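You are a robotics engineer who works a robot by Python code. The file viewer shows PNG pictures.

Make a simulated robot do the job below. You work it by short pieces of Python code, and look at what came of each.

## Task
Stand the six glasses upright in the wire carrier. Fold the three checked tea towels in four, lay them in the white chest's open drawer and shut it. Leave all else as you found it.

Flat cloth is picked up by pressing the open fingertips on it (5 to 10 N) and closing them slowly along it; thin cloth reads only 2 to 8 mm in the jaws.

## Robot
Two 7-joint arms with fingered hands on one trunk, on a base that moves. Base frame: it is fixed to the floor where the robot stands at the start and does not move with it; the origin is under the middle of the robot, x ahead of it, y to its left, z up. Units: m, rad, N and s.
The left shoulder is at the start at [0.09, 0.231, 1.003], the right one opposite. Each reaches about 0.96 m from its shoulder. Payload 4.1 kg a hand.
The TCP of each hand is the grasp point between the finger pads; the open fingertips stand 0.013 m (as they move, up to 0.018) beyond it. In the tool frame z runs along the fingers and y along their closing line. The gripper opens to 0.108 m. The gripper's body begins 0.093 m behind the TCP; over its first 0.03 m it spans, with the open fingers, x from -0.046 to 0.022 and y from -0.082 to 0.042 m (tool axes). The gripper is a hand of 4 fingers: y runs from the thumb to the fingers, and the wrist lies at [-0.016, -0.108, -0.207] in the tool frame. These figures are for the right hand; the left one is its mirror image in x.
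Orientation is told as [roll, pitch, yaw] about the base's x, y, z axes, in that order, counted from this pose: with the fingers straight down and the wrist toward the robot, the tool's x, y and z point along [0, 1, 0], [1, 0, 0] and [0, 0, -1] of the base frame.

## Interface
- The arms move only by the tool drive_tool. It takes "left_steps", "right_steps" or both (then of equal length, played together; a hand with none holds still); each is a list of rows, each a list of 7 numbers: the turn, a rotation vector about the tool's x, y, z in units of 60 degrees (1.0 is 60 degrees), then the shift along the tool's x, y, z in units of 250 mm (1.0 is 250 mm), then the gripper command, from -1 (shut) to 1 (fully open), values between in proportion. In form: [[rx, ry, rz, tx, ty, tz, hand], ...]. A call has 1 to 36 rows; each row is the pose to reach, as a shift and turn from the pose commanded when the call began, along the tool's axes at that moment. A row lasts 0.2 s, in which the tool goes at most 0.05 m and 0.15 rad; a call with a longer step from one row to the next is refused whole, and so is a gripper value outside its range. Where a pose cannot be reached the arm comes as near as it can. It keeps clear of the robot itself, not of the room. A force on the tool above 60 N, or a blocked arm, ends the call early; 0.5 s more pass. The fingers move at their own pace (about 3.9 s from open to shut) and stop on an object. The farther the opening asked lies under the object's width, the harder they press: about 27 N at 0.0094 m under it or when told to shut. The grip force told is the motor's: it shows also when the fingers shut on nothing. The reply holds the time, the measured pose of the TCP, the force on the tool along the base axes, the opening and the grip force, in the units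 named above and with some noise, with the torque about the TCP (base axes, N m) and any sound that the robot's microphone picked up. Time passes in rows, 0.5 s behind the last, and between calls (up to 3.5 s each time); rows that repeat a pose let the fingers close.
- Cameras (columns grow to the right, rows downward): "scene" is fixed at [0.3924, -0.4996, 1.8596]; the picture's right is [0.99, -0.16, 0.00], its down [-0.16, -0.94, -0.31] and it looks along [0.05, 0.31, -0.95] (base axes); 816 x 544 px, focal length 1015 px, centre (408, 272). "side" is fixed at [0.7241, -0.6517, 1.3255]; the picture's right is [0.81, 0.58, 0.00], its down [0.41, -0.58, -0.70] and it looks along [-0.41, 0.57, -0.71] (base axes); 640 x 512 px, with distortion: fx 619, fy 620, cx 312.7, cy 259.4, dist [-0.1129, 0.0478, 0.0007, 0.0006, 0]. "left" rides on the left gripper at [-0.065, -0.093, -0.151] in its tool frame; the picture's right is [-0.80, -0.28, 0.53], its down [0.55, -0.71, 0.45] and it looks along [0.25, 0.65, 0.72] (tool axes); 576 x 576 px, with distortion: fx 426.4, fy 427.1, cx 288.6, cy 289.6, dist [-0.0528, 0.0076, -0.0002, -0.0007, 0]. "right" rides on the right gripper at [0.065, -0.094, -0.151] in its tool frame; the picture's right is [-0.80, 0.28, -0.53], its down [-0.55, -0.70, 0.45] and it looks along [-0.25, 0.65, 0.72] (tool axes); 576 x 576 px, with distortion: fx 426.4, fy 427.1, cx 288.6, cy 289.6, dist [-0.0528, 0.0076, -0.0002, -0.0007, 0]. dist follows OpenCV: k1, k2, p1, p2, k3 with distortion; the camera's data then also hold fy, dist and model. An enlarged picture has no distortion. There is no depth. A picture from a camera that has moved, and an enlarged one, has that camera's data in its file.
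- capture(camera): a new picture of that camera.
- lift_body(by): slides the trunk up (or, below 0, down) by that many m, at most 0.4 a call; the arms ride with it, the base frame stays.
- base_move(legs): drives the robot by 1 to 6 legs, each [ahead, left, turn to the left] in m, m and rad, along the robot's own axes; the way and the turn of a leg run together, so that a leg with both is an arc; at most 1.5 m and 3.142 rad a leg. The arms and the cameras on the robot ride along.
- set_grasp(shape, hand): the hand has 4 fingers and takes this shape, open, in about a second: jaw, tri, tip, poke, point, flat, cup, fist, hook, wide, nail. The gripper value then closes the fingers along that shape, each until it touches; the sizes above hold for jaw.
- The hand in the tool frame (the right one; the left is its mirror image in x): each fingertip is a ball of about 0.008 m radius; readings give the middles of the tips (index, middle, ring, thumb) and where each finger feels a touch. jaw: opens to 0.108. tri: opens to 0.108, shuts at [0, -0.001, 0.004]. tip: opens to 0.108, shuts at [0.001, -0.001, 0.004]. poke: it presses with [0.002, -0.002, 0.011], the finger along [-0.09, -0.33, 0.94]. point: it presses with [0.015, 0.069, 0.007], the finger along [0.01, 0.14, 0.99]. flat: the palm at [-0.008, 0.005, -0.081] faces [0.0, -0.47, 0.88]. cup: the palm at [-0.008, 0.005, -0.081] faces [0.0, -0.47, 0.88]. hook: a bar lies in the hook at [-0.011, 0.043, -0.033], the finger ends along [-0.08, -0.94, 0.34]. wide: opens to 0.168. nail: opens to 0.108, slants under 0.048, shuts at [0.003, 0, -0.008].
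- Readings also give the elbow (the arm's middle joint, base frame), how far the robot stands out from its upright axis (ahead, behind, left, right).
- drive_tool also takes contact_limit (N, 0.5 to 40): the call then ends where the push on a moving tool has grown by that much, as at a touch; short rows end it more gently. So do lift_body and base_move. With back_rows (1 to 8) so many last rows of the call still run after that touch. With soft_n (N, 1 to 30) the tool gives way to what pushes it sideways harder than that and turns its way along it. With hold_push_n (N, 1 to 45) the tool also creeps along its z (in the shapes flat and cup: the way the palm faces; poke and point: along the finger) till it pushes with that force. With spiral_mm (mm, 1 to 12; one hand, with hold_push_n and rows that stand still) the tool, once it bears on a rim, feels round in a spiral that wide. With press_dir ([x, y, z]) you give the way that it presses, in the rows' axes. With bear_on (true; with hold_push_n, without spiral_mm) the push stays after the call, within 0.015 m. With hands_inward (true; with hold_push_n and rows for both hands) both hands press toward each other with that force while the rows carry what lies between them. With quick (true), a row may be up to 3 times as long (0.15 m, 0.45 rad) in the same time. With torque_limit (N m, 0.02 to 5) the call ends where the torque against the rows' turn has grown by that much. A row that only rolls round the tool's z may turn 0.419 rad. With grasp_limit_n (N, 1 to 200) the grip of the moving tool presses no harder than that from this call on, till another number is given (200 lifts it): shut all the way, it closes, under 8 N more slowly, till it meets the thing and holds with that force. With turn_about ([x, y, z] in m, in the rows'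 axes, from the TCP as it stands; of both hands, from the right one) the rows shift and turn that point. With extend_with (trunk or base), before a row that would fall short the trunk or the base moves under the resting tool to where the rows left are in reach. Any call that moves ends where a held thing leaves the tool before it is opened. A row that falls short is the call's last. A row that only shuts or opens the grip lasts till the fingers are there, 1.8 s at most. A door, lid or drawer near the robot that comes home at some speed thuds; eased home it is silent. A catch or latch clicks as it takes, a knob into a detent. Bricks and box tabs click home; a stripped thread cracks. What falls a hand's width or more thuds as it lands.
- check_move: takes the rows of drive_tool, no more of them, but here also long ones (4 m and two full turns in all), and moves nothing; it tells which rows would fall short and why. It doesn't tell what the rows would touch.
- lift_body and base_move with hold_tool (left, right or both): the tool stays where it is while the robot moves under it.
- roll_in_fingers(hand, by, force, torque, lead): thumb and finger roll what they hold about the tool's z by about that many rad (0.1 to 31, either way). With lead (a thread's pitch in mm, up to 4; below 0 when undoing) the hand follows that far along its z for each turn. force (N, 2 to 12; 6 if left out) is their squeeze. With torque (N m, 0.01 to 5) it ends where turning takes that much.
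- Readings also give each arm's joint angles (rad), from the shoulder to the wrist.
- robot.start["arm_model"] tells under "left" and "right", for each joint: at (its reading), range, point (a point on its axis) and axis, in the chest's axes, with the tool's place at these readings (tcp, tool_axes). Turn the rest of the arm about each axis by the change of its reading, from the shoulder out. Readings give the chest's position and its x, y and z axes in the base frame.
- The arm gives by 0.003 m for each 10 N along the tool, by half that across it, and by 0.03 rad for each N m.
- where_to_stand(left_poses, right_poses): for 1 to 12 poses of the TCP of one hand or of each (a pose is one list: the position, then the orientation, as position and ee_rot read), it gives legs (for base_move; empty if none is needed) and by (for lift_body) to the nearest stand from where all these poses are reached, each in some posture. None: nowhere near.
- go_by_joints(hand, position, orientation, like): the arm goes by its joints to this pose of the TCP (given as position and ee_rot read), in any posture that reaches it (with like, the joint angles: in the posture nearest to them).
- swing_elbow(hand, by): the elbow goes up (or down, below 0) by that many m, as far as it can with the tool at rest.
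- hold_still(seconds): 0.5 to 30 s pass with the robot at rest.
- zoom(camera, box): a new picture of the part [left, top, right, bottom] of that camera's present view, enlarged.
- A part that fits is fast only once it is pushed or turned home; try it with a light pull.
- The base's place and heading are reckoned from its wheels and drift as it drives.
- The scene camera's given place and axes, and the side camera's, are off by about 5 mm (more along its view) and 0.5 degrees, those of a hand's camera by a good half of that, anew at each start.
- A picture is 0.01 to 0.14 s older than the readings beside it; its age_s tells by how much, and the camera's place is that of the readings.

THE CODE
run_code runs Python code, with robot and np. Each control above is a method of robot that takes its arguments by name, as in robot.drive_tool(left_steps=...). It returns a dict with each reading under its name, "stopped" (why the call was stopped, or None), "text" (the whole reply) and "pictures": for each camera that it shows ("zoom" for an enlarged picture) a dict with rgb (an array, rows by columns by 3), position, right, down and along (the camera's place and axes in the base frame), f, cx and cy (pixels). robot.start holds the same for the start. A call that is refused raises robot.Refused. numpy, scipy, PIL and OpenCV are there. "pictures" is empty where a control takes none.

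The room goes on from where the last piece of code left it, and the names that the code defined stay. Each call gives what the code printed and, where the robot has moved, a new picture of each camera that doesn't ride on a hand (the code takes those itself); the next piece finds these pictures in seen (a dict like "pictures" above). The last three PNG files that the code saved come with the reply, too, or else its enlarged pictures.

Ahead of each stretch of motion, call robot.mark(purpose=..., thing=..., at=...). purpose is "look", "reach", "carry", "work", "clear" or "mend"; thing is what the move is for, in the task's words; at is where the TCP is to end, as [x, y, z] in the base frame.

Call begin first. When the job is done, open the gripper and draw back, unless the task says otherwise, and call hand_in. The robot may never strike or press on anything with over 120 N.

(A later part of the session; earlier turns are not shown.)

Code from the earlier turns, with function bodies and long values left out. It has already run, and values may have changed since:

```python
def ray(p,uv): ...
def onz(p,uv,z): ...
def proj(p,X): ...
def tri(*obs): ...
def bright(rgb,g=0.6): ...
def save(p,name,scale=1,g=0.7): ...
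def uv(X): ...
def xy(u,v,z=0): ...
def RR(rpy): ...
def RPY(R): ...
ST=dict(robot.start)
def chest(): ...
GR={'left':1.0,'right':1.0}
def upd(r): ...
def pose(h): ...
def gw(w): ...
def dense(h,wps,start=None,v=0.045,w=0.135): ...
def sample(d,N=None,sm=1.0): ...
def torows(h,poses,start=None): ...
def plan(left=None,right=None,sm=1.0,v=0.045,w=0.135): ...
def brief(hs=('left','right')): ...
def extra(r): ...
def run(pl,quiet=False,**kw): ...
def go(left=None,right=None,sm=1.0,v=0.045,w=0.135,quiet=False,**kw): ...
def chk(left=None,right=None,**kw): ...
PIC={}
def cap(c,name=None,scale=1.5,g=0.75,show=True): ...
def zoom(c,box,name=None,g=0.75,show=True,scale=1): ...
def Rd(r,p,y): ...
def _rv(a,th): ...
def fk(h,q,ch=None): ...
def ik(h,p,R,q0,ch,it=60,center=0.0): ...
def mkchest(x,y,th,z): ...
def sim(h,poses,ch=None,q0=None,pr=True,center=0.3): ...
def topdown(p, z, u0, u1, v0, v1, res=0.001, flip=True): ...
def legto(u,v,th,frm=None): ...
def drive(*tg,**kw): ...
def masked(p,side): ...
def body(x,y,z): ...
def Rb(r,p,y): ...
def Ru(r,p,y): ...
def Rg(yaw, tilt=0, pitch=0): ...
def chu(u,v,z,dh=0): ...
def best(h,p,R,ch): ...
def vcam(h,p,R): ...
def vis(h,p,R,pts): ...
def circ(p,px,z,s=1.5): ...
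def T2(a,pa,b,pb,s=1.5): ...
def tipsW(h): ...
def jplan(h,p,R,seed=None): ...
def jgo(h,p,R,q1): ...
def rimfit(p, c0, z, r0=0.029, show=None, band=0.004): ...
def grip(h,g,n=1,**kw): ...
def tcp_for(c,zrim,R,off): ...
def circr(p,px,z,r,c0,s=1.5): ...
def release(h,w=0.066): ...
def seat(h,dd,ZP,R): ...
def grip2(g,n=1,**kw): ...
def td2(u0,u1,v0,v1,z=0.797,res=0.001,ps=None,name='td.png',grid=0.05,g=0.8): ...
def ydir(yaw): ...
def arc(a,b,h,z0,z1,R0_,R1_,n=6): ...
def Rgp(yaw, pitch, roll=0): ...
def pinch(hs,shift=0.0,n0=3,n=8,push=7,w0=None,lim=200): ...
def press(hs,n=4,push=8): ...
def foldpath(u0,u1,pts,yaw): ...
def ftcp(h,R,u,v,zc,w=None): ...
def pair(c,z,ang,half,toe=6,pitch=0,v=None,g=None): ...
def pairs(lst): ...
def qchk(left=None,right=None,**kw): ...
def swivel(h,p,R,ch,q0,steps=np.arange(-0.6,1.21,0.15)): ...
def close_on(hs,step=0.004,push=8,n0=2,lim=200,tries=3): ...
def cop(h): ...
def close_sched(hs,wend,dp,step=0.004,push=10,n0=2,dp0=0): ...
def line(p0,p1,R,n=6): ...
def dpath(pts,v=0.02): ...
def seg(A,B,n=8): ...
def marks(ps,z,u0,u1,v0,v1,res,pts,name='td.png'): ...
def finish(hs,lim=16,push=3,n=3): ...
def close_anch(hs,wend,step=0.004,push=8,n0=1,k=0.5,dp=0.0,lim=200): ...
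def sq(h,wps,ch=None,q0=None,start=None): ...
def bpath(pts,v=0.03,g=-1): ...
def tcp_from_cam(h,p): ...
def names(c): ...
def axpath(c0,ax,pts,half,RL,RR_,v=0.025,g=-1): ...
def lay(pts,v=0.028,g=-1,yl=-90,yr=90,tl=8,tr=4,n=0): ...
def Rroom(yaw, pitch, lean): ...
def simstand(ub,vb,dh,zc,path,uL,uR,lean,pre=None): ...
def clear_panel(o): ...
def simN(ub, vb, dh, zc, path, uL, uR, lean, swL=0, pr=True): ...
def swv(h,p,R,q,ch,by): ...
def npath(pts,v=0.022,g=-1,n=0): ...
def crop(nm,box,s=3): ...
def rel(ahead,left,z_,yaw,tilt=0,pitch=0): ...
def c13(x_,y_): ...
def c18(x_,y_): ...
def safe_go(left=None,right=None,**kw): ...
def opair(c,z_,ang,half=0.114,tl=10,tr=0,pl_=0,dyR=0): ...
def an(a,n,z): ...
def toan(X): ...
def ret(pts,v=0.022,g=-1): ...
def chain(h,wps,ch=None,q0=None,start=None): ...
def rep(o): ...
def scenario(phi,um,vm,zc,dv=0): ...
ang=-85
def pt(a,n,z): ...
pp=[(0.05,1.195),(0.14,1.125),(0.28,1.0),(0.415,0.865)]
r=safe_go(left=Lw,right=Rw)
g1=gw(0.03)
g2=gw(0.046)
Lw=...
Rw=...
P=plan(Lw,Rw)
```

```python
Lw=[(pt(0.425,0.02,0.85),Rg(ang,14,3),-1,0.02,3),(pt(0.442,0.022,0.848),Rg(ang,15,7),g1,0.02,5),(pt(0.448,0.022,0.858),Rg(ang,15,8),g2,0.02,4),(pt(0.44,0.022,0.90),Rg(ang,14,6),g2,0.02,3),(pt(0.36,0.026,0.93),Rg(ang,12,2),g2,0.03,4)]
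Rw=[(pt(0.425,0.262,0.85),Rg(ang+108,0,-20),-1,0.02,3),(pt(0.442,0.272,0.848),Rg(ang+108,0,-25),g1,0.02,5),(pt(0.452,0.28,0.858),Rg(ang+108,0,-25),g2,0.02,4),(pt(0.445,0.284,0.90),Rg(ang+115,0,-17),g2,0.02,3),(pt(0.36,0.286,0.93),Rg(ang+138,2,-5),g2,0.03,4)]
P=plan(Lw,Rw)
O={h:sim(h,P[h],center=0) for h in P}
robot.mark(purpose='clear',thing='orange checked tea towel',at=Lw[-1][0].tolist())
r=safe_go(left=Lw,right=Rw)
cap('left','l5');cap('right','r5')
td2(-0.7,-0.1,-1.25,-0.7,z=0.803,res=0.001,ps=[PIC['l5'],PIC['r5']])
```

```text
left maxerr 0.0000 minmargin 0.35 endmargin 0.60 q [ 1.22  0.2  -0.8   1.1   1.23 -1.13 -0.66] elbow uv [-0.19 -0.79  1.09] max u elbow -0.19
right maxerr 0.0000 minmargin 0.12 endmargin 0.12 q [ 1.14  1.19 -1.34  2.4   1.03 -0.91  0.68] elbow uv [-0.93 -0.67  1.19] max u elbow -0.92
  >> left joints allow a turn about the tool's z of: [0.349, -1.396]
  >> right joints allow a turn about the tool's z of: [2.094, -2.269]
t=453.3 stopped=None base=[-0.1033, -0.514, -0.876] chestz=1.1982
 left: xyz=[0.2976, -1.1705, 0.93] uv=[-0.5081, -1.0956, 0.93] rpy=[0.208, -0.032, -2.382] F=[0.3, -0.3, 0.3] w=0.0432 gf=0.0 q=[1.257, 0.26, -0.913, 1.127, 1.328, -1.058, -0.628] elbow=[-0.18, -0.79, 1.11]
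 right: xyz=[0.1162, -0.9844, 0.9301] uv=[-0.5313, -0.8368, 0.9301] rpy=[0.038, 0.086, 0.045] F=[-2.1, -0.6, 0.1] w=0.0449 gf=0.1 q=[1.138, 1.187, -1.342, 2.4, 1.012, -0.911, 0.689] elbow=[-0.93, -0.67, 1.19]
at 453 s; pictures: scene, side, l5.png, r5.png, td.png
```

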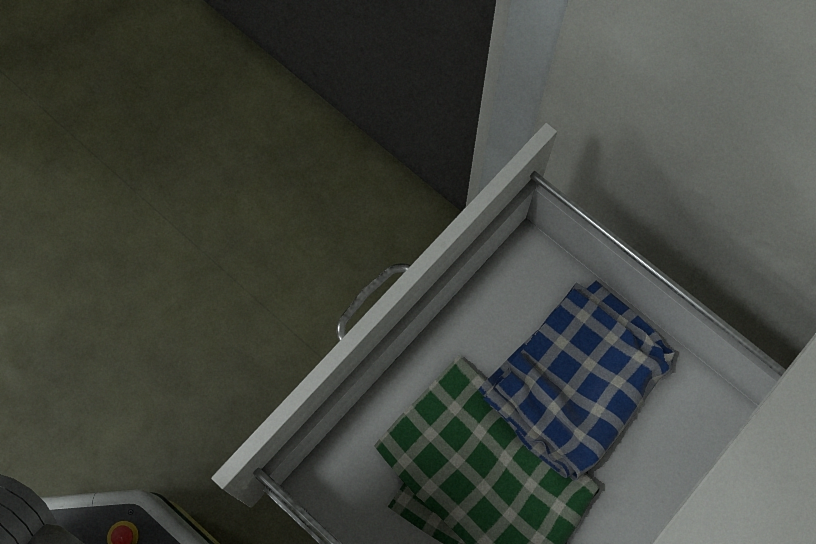

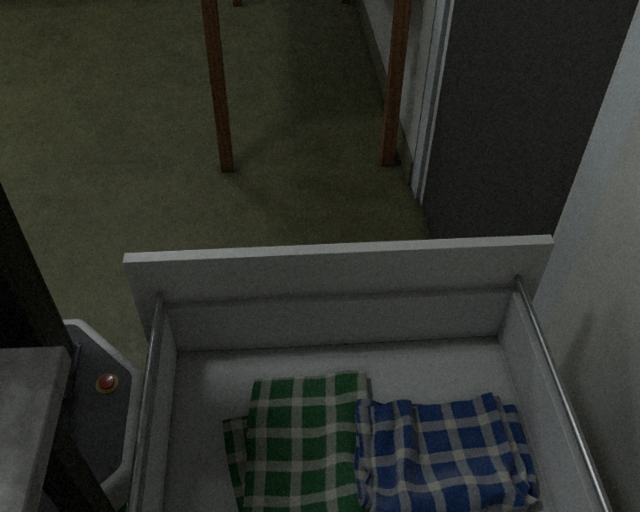

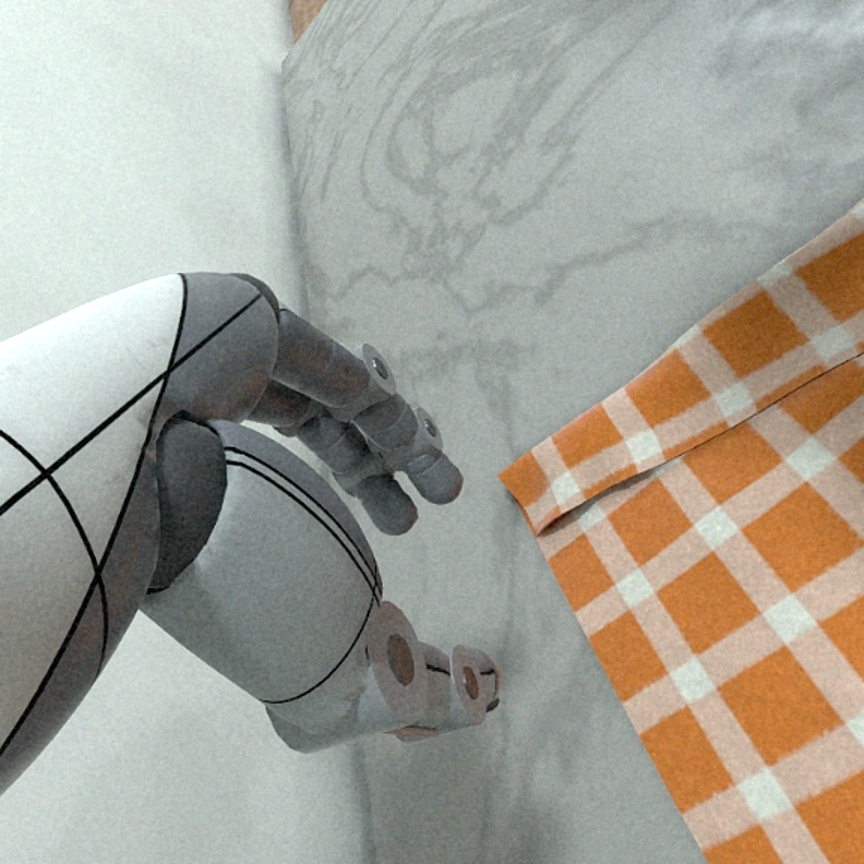

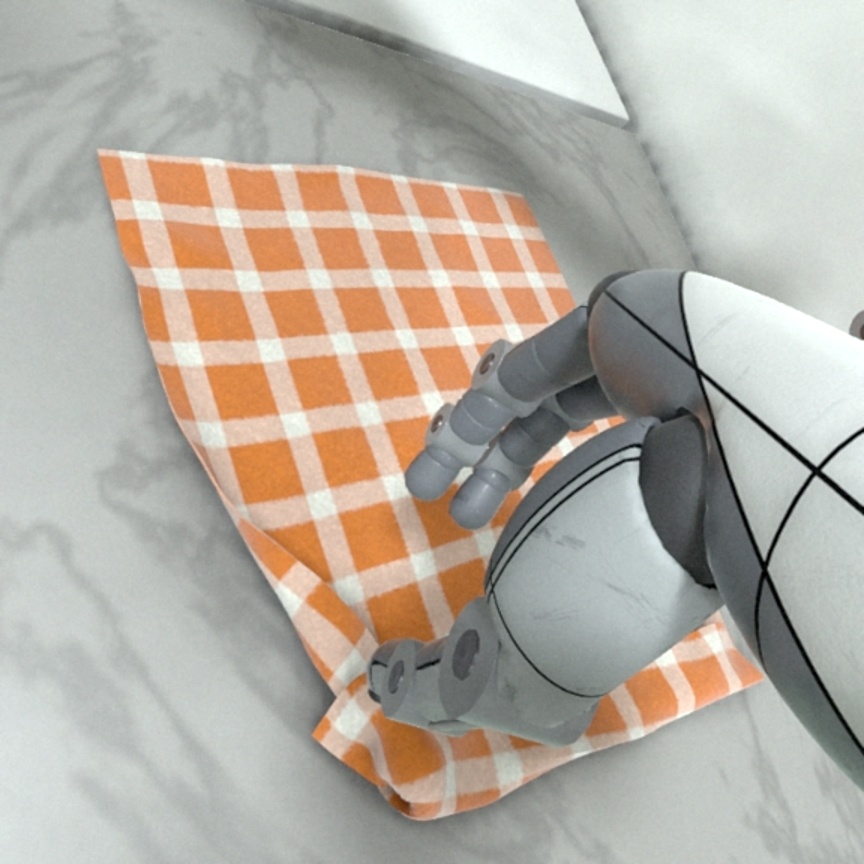

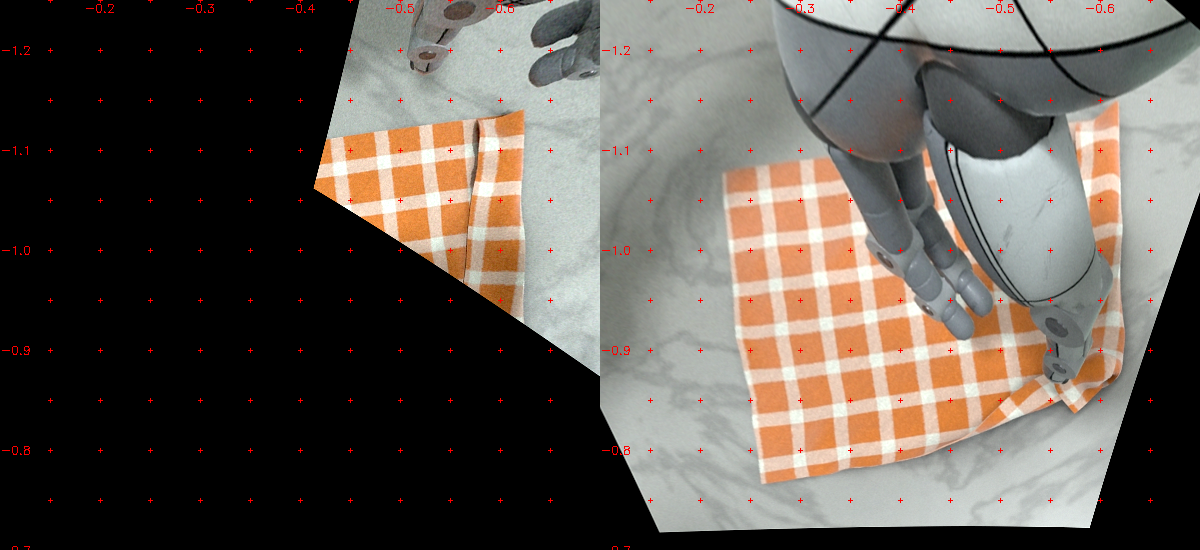

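```python
zoom('right',(100,230,330,560),'za')
FO=uv(onz(PIC['r5'],np.array([524,195])/1.5,0.802))[:2];NO=uv(onz(PIC['r5'],np.array([97,149])/1.5,0.802))[:2]
e1=uv(onz(PIC['l5'],np.array([703,860])/1.5,0.802))[:2];e2=uv(onz(PIC['l5'],np.array([540,540])/1.5,0.802))[:2]
print(FO,NO,e1,e2,np.linalg.norm(FO-NO))
aO=(e2-FO)/np.linalg.norm(e2-FO);nO=np.array([aO[1],-aO[0]]);nO=nO if nO[1]>0 else -nO
angO=np.degrees(np.arctan2(-aO[1],-aO[0]))-90;print(aO,nO,angO,ydir(angO))
for px in [(147,210),(165,278),(188,352),(208,432),(296,424),(320,503),(345,590),(243,520),(320,575),(372,635)]:
    print('R',px,toan(onz(PIC['r5'],np.array(px)/1.5,0.802)).round(3),toan(onz(PIC['r5'],np.array(px)/1.5,0.82)).round(3))
for px in [(765,793),(693,678),(633,587),(590,515),(499,474),(565,485),(541,532)]:
    print('L',px,toan(onz(PIC['l5'],np.array(px)/1.5,0.802)).round(3))
for tr in (-6,0,6,12):
  for n_ in (0.26,0.285):
    o=chain('right',[(an(0.26,n_,0.88),Rg(angO+165,tr/2,0)),(an(0.23,n_,0.8135),Rg(angO+180,tr,0))]);print(tr,n_,rep(o),o[-1][0].round(2))
o=chain('left',[(an(0.26,0.025,0.88),Rg(angO,8,0)),(an(0.23,0.025,0.8135),Rg(angO,4,0))]);print(rep(o),o[-1][0].round(2))
```

```text
[-0.222  -1.0812] [-0.2607 -0.7668] [-0.427  -1.1128] [-0.5739 -1.1301] 0.3167328113803487
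[-0.9905 -0.1376] [-0.1376  0.9905] -82.09150391261466 [-0.9905 -0.1376]
R (147, 210) [0.036 0.299 0.802] [0.052 0.304 0.82 ]
R (165, 278) [0.08  0.298 0.802] [0.093 0.304 0.82 ]
R (188, 352) [0.125 0.297 0.802] [0.135 0.302 0.82 ]
R (208, 432) [0.169 0.298 0.802] [0.177 0.303 0.82 ]
R (296, 424) [0.172 0.252 0.802] [0.179 0.261 0.82 ]
R (320, 503) [0.216 0.253 0.802] [0.22  0.261 0.82 ]
R (345, 590) [0.261 0.254 0.802] [0.262 0.262 0.82 ]
R (243, 520) [0.216 0.293 0.802] [0.22  0.298 0.82 ]
R (320, 575) [0.25  0.264 0.802] [0.253 0.272 0.82 ]
R (372, 635) [0.285 0.248 0.802] [0.285 0.257 0.82 ]
L (765, 793) [0.216 0.03  0.802]
L (693, 678) [0.261 0.03  0.802]
L (633, 587) [0.305 0.028 0.802]
L (590, 515) [0.347 0.029 0.802]
L (499, 474) [ 0.406 -0.003  0.802]
L (565, 485) [0.37  0.027 0.802]
L (541, 532) [0.359 0.003 0.802]
-6 0.26 err 0.000 mg 0.16 [ 1.16  0.97 -1.55  2.08  1.4  -0.59 -0.44]
-6 0.285 err 0.000 mg 0.14 [ 1.14  1.   -1.57  2.16  1.29 -0.58 -0.36]
0 0.26 err 0.000 mg 0.17 [ 1.18  0.94 -1.51  2.01  1.62 -0.67 -0.56]
0 0.285 err 0.000 mg 0.15 [ 1.17  0.98 -1.54  2.09  1.53 -0.64 -0.48]
6 0.26 err 0.000 mg 0.18 [ 1.18  0.91 -1.46  1.92  1.79 -0.76 -0.64]
6 0.285 err 0.000 mg 0.16 [ 1.17  0.94 -1.49  2.01  1.72 -0.72 -0.57]
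12 0.26 err 0.000 mg 0.18 [ 1.17  0.87 -1.42  1.83  1.92 -0.87 -0.7 ]
12 0.285 err 0.000 mg 0.16 [ 1.17  0.91 -1.45  1.92  1.87 -0.82 -0.64]
err 0.000 mg 0.63 [ 1.15  0.23 -0.92  0.92  1.41 -1.03 -0.78]
at 453 s; pictures: za.png
```

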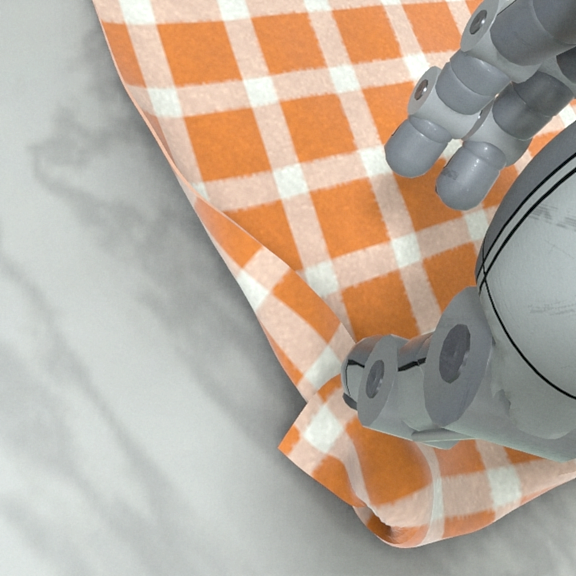

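```python
gO=gw(0.046);aM=0.228
Lw=[(an(0.25,0.028,0.885),Rg(angO,7,0),gO,0.03,5),(an(aM,0.028,0.845),Rg(angO,3,0.3),gO,0.02,3)]
Rw=[(an(0.25,0.26,0.885),Rg(angO+168,2,0),gO,0.03,5),(an(aM,0.256,0.845),Rg(angO+180,1,0.3),gO,0.02,3)]
robot.mark(purpose='reach',thing='orange checked tea towel',at=Lw[-1][0].tolist())
r=safe_go(left=Lw,right=Rw)
cap('left','l6');cap('right','r6')
for h in ('left','right'): print(toan(tipsW(h)).round(4).tolist())
marks([PIC['l6'],PIC['r6']],0.802,-0.65,-0.25,-1.2,-0.72,0.0008,[uv(x)[:2] for h in ('left','right') for x in tipsW(h)[[0,1,3]]])
```

```text
>> left joints allow a turn about the tool's z of: [0.175, -1.571]
  >> right joints allow a turn about the tool's z of: [2.793, -1.745]
t=455.5 stopped=None base=[-0.1033, -0.514, -0.876] chestz=1.1979
 left: xyz=[0.3343, -1.127, 0.8448] uv=[-0.4522, -1.0851, 0.8448] rpy=[0.049, -0.012, -2.32] F=[0.0, -0.6, -0.2] w=0.0432 gf=0.1 q=[1.154, 0.274, -0.894, 1.026, 1.407, -1.086, -0.709] elbow=[-0.16, -0.78, 1.07]
 right: xyz=[0.1673, -0.9718, 0.8444] uv=[-0.4837, -0.8593, 0.8444] rpy=[0.014, -0.003, 0.824] F=[1.4, 1.5, -0.2] w=0.0449 gf=0.0 q=[1.194, 0.963, -1.436, 2.035, 1.667, -0.733, -0.545] elbow=[-0.87, -0.73, 1.16]
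[[0.2596, 0.0373, 0.8409], [0.2593, 0.0183, 0.8417], [0.2195, 0.0041, 0.9067], [0.1975, 0.0237, 0.8417]]
[[0.1982, 0.2653, 0.8406], [0.1975, 0.2474, 0.8407], [0.2348, 0.2278, 0.9043], [0.2603, 0.2531, 0.8411]]
at 455 s; pictures: scene, side, l6.png, r6.png, td.png
```

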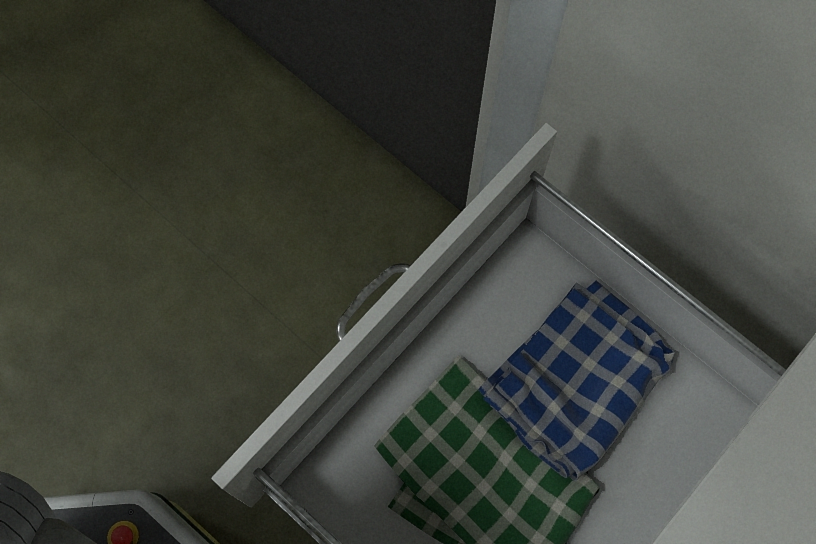

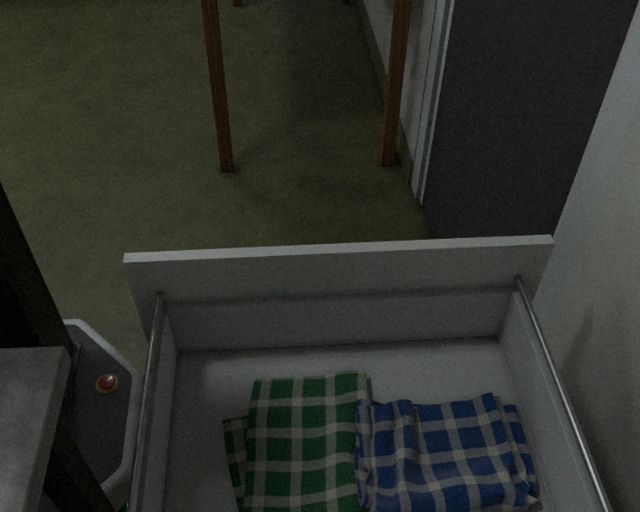

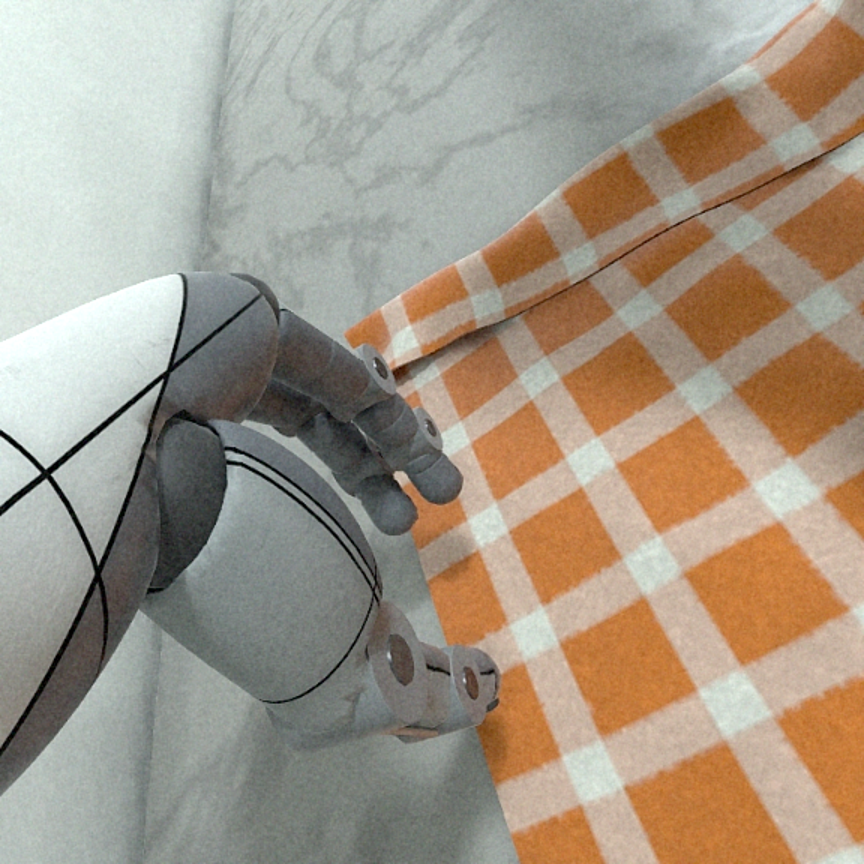

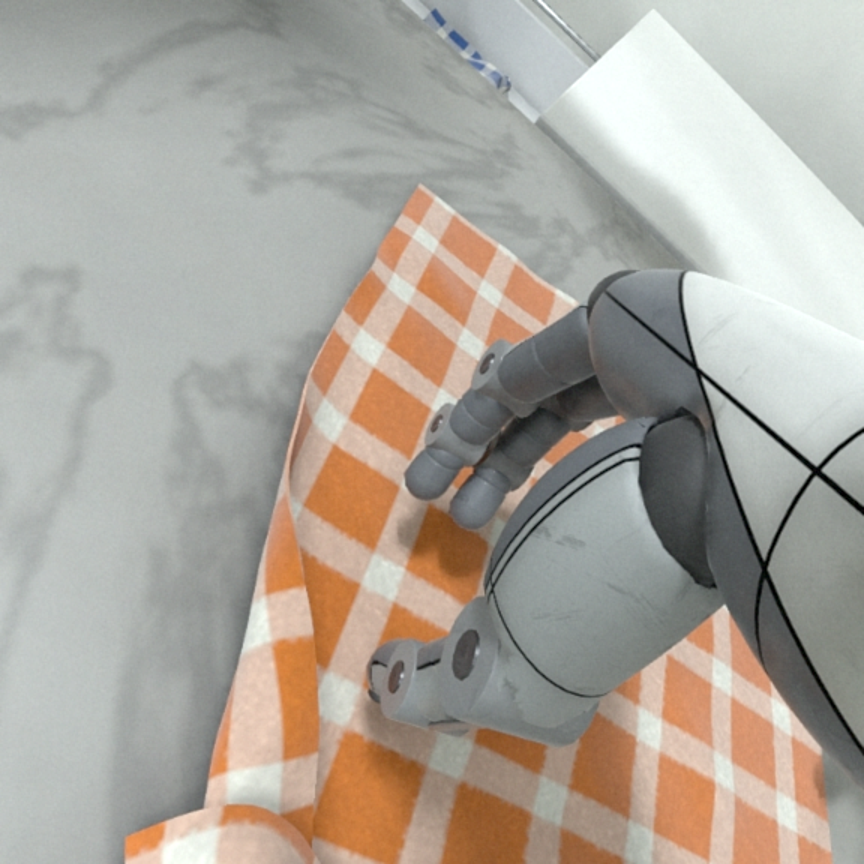

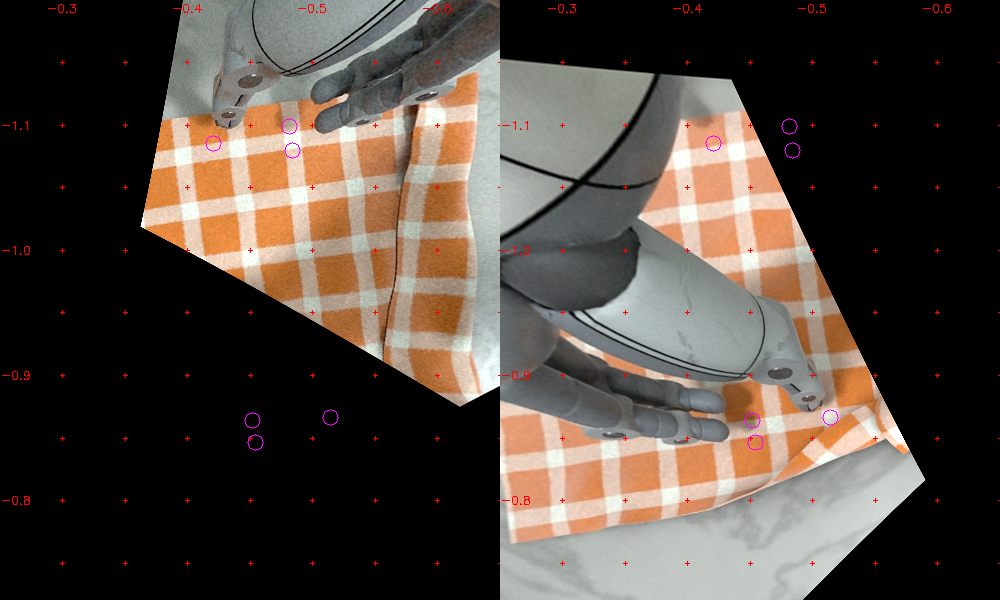

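```python
Lw=[(an(aM,0.028,0.826),Rg(angO,2,0.3),gO,0.012,2),(an(aM,0.028,0.8135),Rg(angO,1,0.3),gO,0.01,2),(an(aM,0.028,0.8135),Rg(angO,1,0.3),gO,0.01,4)]
Rw=[(an(aM,0.251,0.828),Rg(angO+180,0,0.3),gO,0.012,2),(an(aM,0.254,0.8175),Rg(angO+180,0,0.3),gO,0.01,2),(an(aM,0.287,0.8165),Rg(angO+180,0,0.3),gO,0.01,4)]
robot.mark(purpose='reach',thing='orange checked tea towel',at=Rw[-1][0].tolist())
r=safe_go(left=Lw,right=Rw)
cap('left','l6');cap('right','r6')
for h in ('left','right'): print(toan(tipsW(h)).round(4).tolist())
marks([PIC['l6'],PIC['r6']],0.802,-0.65,-0.25,-1.2,-0.72,0.0008,[uv(x)[:2] for h in ('left','right') for x in tipsW(h)[[0,1,3]]])
```

```text
>> left joints allow a turn about the tool's z of: [0.175, -2.443]
  >> right joints allow a turn about the tool's z of: [2.094, -3.316]
t=458.0 stopped=None base=[-0.1033, -0.514, -0.876] chestz=1.1978
 left: xyz=[0.3349, -1.1268, 0.8141] uv=[-0.4516, -1.0853, 0.8141] rpy=[0.016, 0.002, -2.321] F=[0.6, -0.1, -0.4] w=0.0446 gf=0.1 q=[1.157, 0.216, -0.89, 0.887, 1.435, -1.084, -0.798] elbow=[-0.18, -0.78, 1.06]
 right: xyz=[0.1451, -0.9499, 0.8171] uv=[-0.4871, -0.8283, 0.8171] rpy=[0.003, -0.002, 0.822] F=[-0.2, -0.8, -0.4] w=0.0449 gf=0.1 q=[1.126, 0.979, -1.477, 2.112, 1.503, -0.682, -0.454] elbow=[-0.88, -0.72, 1.15]
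[[0.2583, 0.0358, 0.8102], [0.2593, 0.0188, 0.8105], [0.2199, 0.0018, 0.8753], [0.1969, 0.0235, 0.8113]]
[[0.1972, 0.2963, 0.8132], [0.1966, 0.2784, 0.8134], [0.2339, 0.2596, 0.8773], [0.2594, 0.2843, 0.8138]]
at 458 s; pictures: scene, side, l6.png, r6.png, td.png
```

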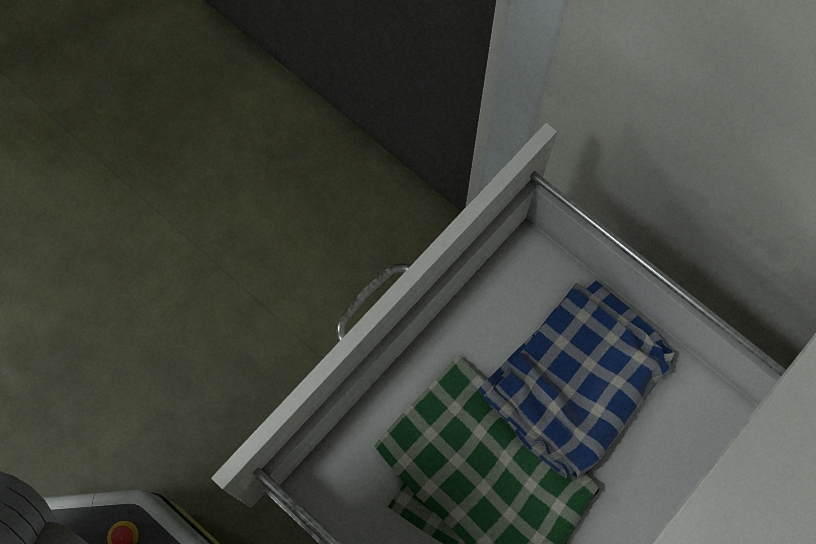

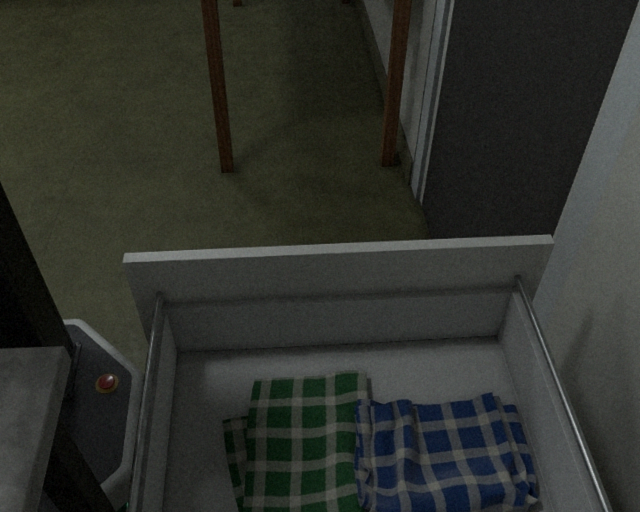

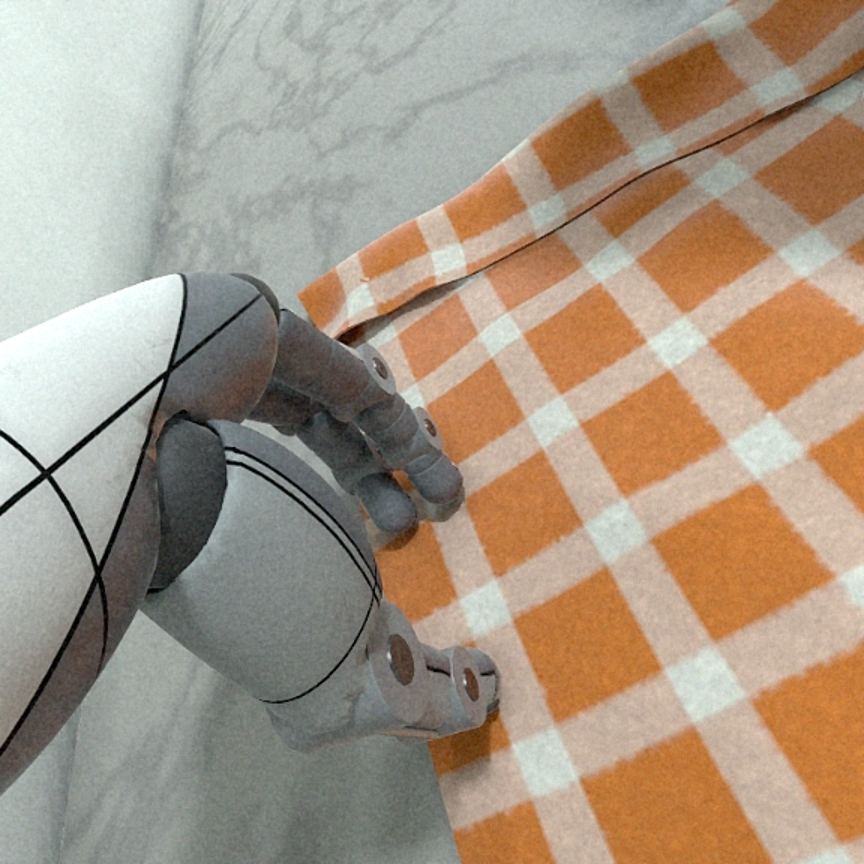

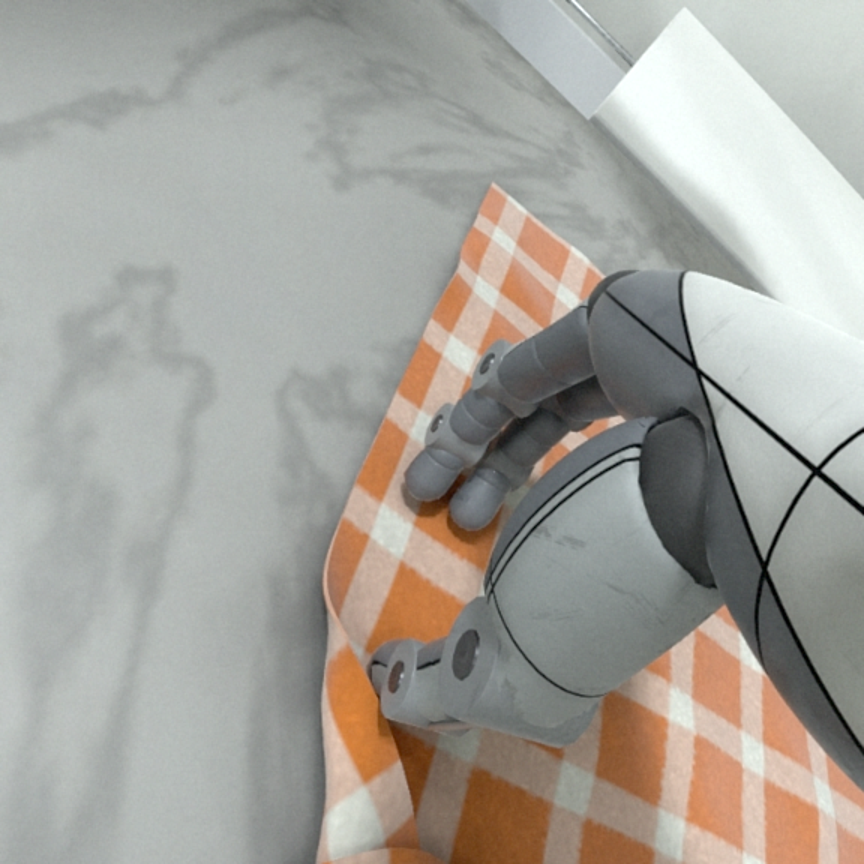

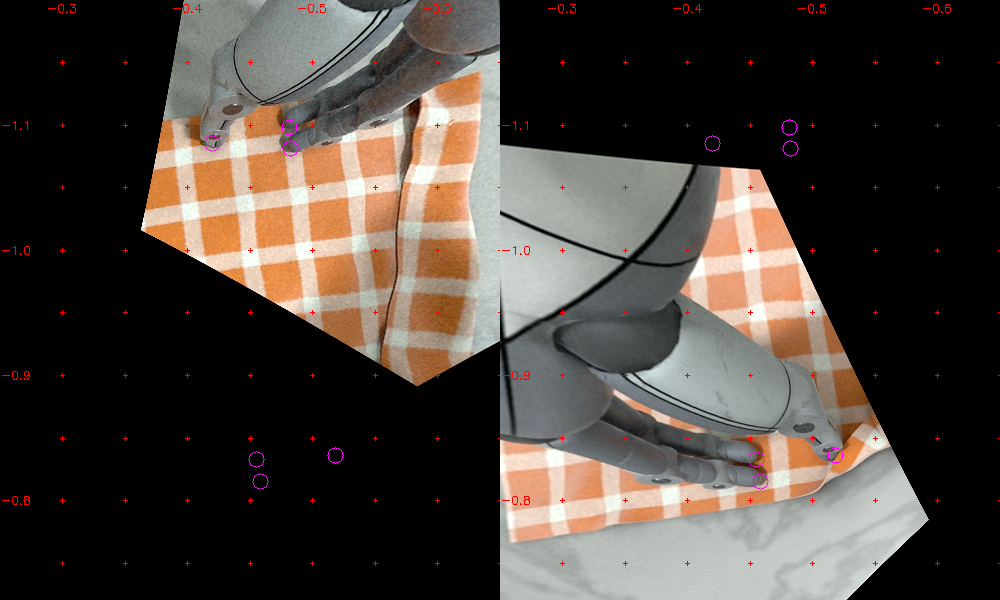

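```python
hs=('left','right')
robot.mark(purpose='reach',thing='orange checked tea towel',at=an(aM,0.287,0.812).tolist())
press(hs,4,7)
close_anch(hs,0.017,push=7,k=0.45)
zoom('left',(220,280,400,460),'zl');zoom('right',(180,290,380,490),'zr')
for h in hs: print(toan(tipsW(h)).round(4).tolist())
```

```text
>> left_mean force: [1.17, -0.05, 5.0]
  >> right_mean force: [0.3, -0.04, 4.41]
  >> left joints allow a turn about the tool's z of: [0.175, -2.443]
  >> right joints allow a turn about the tool's z of: [2.094, -4.014]
t=459.1 stopped=None base=[-0.1034, -0.514, -0.876] chestz=1.198
 left: xyz=[0.3334, -1.1272, 0.8133] uv=[-0.453, -1.0847, 0.8133] rpy=[0.018, -0.005, -2.321] F=[1.0, 0.3, 6.6] w=0.0468 gf=0.1 q=[1.157, 0.208, -0.885, 0.871, 1.44, -1.08, -0.813] elbow=[-0.18, -0.78, 1.06]
 right: xyz=[0.1448, -0.9489, 0.8135] uv=[-0.4867, -0.8273, 0.8135] rpy=[0.002, -0.002, 0.822] F=[0.1, 0.8, 7.0] w=0.0454 gf=0.1 q=[1.119, 0.972, -1.478, 2.103, 1.499, -0.681, -0.457] elbow=[-0.88, -0.72, 1.14]
[[-0.4835, -1.0801, 0.8094], [-0.482, -1.098, 0.8093], [-0.441, -1.1088, 0.8745], [-0.4217, -1.0844, 0.8103]]
[[-0.4577, -0.8139, 0.8096], [-0.4561, -0.8311, 0.8103], [-0.489, -0.8552, 0.8737], [-0.5177, -0.8344, 0.8102]]
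  >> left joints allow a turn about the tool's z of: [0.175, -2.443]
  >> right joints allow a turn about the tool's z of: [2.094, -3.84]
t=461.4 stopped=None base=[-0.1034, -0.514, -0.876] chestz=1.1979
 left: xyz=[0.3421, -1.1175, 0.8117] uv=[-0.4402, -1.0826, 0.8117] rpy=[0.018, -0.004, -2.321] F=[-0.5, -2.5, 6.3] w=0.0156 gf=8.8 q=[1.134, 0.241, -0.881, 0.92, 1.435, -1.087, -0.801] elbow=[-0.17, -0.78, 1.06]
 right: xyz=[0.1364, -0.9584, 0.8123] uv=[-0.4993, -0.8294, 0.8123] rpy=[0.002, -0.007, 0.822] F=[2.1, 2.0, 8.7] w=0.0166 gf=3.1 q=[1.11, 0.998, -1.471, 2.1, 1.536, -0.677, -0.508] elbow=[-0.89, -0.71, 1.14]
left (array([-0.035,  0.018]), np.float64(6.3)) [[-0.0075, 0.0134, 0.0019], [0.0097, 0.0116, 0.0014], [0.0268, -0.0077, -0.0676], [-0.0021, -0.002, -0.0006]]
right (array([ 0.019, -0.008]), np.float64(8.7)) [[0.0093, 0.0132, 0.003], [-0.0086, 0.0127, 0.0027], [-0.0274, -0.0085, -0.0629], [0.0013, -0.008, 0.0009]]
[[0.2297, 0.0361, 0.8097], [0.2279, 0.0189, 0.8105], [0.2084, 0.003, 0.8797], [0.2143, 0.0307, 0.8123]]
[[0.2268, 0.2969, 0.8094], [0.2273, 0.279, 0.8097], [0.2489, 0.26, 0.8751], [0.248, 0.2889, 0.8113]]
at 462 s; pictures: scene, side, zl.png, zr.png
```

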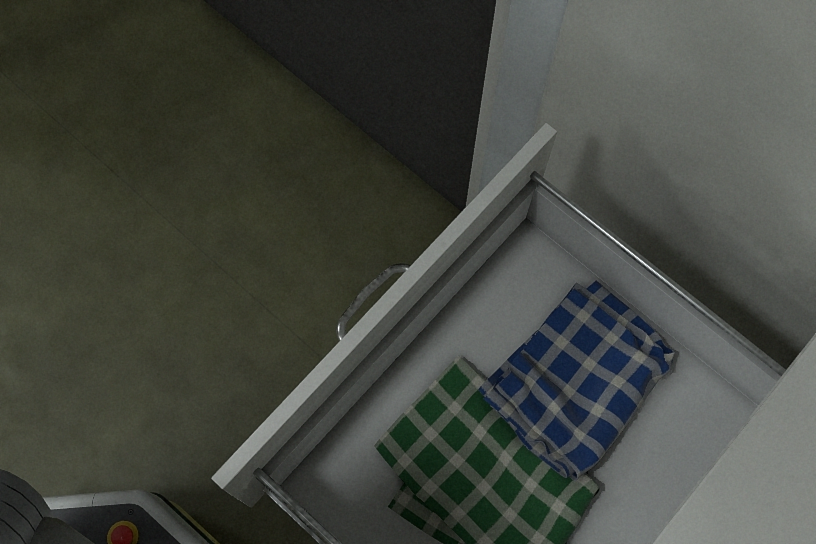

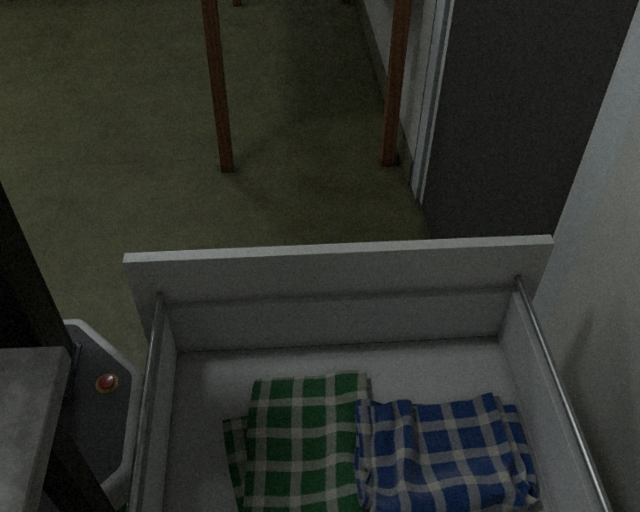

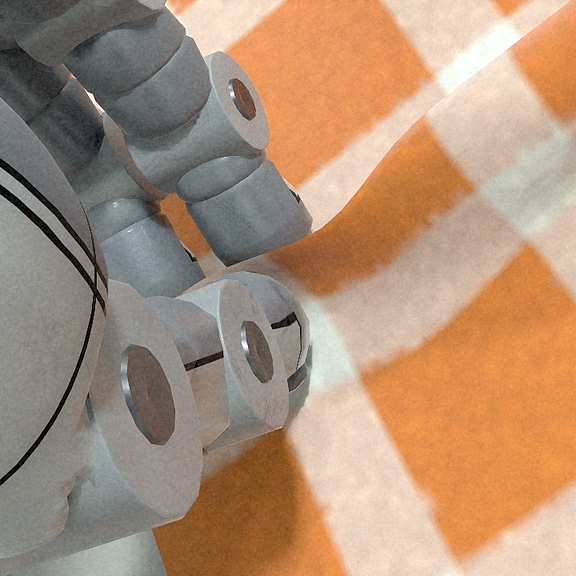

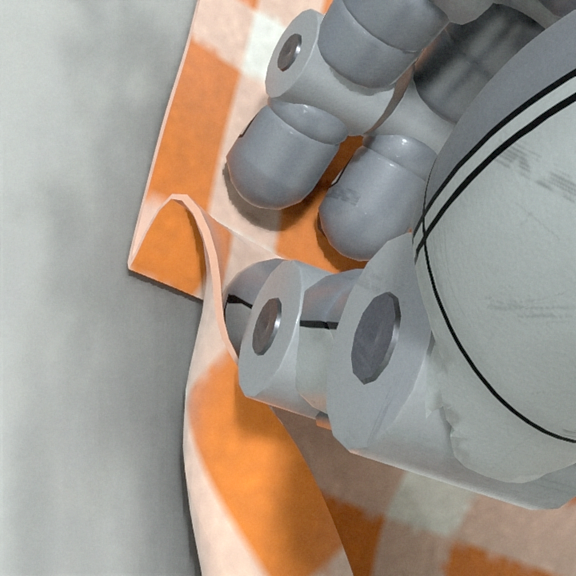

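```python
for nm,px in [('valley',(128,268)),('valley2',(200,298)),('apex',(175,195)),('apex2',(280,255)),('#4',(262,35)),('edge',(200,0)),('cross',(430,500))]:
    print(nm,[toan(onz(PIC['zr'],np.array(px),z_)).round(4).tolist() for z_ in (0.802,0.81,0.82)])
for nm,px in [('#5',(330,340)),('ridge',(430,115)),('ridge2',(270,250)),('#5b',(535,190)),('#6',(470,60))]:
    print('L',nm,[toan(onz(PIC['zl'],np.array(px),z_)).round(4).tolist() for z_ in (0.802,0.81,0.82)])
cap('left','l7');cap('right','r7')
print(ST['left_fingertips'],ST.get('left_touch'),[k for k in ST if 'touch' in k or 'feel' in k])
print(r['text'][-900:] if False else '')
```

```text
valley [[0.2514, 0.3081, 0.802], [0.2554, 0.3104, 0.81], [0.2605, 0.3131, 0.82]]
valley2 [[0.2496, 0.2957, 0.802], [0.2537, 0.2986, 0.81], [0.2589, 0.3021, 0.82]]
apex [[0.2365, 0.306, 0.802], [0.2412, 0.3083, 0.81], [0.2472, 0.3112, 0.82]]
apex2 [[0.2357, 0.2856, 0.802], [0.2406, 0.2889, 0.81], [0.2466, 0.293, 0.82]]
#4 [[0.1992, 0.3031, 0.802], [0.2058, 0.3055, 0.81], [0.2141, 0.3086, 0.82]]
edge [[0.2004, 0.3161, 0.802], [0.2069, 0.3179, 0.81], [0.2151, 0.3202, 0.82]]
cross [[0.2593, 0.2474, 0.802], [0.263, 0.2526, 0.81], [0.2676, 0.2591, 0.82]]
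L #5 [[0.2108, 0.0353, 0.802], [0.2065, 0.0383, 0.81], [0.201, 0.0421, 0.82]]
L ridge [[0.2331, 0.0624, 0.802], [0.2277, 0.064, 0.81], [0.2208, 0.0661, 0.82]]
L ridge2 [[0.2286, 0.0317, 0.802], [0.2233, 0.0349, 0.81], [0.2168, 0.0389, 0.82]]
L #5b [[0.2139, 0.0704, 0.802], [0.2093, 0.0717, 0.81], [0.2037, 0.0732, 0.82]]
L #6 [[0.2373, 0.0713, 0.802], [0.2317, 0.0725, 0.81], [0.2246, 0.0741, 0.82]]
[[-0.0075, 0.0134, 0.0019], [0.0097, 0.0116, 0.0014], [0.0268, -0.0077, -0.0676], [-0.0021, -0.002, -0.0006]] [None, None, None, [-0.0052, -0.0136, 0.0134]] ['left_touch', 'right_touch']
at 462 s; pictures: l7.png, r7.png
```

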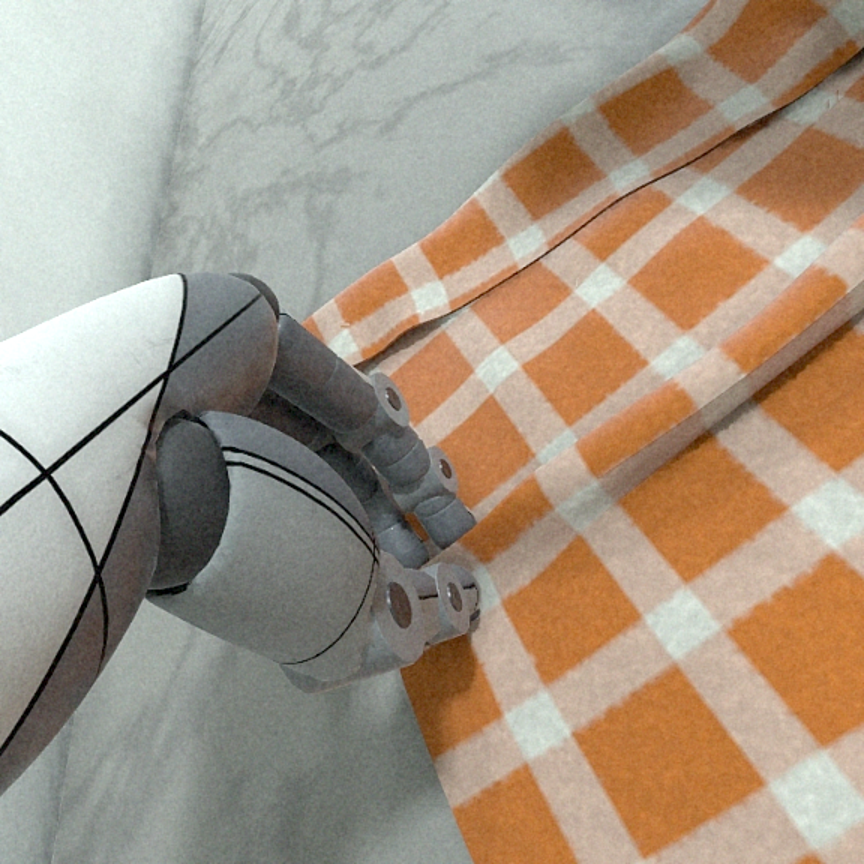

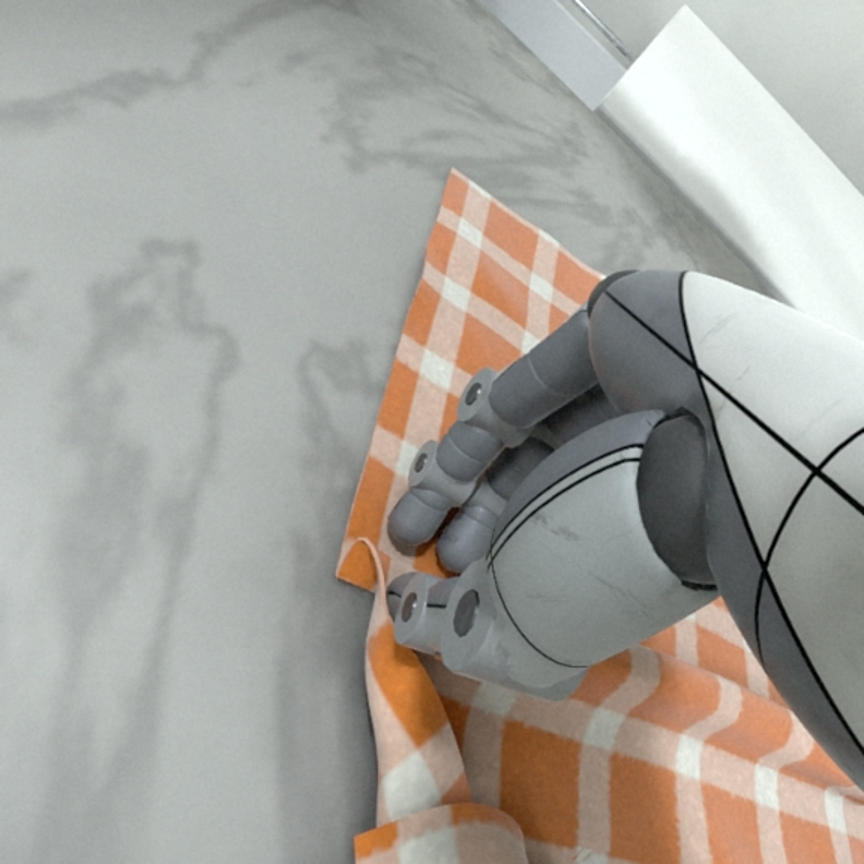

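```python
gO=gw(0.049)
Lw=[(an(0.216,0.028,0.822),Rg(angO,1,0.3),GR['left'],0.01,2),(an(0.213,0.028,0.823),Rg(angO,1,0.3),gO,0.01,6),(an(0.213,0.028,0.817),Rg(angO,1,0.3),gO,0.01,2)]
Rw=[(an(0.241,0.287,0.820),Rg(angO+180,0,0.3),GR['right'],0.01,2),(an(0.2425,0.285,0.820),Rg(angO+180,0,0.3),gO,0.01,6),(an(0.2425,0.286,0.817),Rg(angO+180,0,0.3),gO,0.01,2)]
robot.mark(purpose='mend',thing='orange checked tea towel',at=Rw[-1][0].tolist())
r=safe_go(left=Lw,right=Rw)
cap('left','l8');cap('right','r8')
for h in ('left','right'): print(toan(tipsW(h)).round(4).tolist())
marks([PIC['l8'],PIC['r8']],0.802,-0.65,-0.25,-1.2,-0.72,0.0008,[uv(x)[:2] for h in ('left','right') for x in tipsW(h)[[0,1,3]]])
```

```text
>> left joints allow a turn about the tool's z of: [0.175, -2.443]
  >> right joints allow a turn about the tool's z of: [2.094, -3.84]
t=465.9 stopped=None base=[-0.1033, -0.514, -0.876] chestz=1.1979
 left: xyz=[0.3458, -1.1145, 0.8136] uv=[-0.4354, -1.0826, 0.8136] rpy=[0.016, 0.002, -2.321] F=[0.7, -0.3, -0.7] w=0.0492 gf=0.0 q=[1.129, 0.257, -0.88, 0.948, 1.426, -1.096, -0.785] elbow=[-0.16, -0.77, 1.06]
 right: xyz=[0.1357, -0.962, 0.8147] uv=[-0.5021, -0.8317, 0.8147] rpy=[0.002, -0.002, 0.822] F=[0.7, -0.2, 0.5] w=0.0487 gf=0.1 q=[1.115, 1.005, -1.468, 2.103, 1.545, -0.686, -0.511] elbow=[-0.89, -0.71, 1.15]
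[[0.2439, 0.0367, 0.8093], [0.2432, 0.0187, 0.8095], [0.2043, 0.0022, 0.8745], [0.1794, 0.0248, 0.8107]]
[[0.2113, 0.2954, 0.8112], [0.2115, 0.2771, 0.8107], [0.2517, 0.2583, 0.8752], [0.2748, 0.2832, 0.8115]]
at 466 s; pictures: scene, side, l8.png, r8.png, td.png
```

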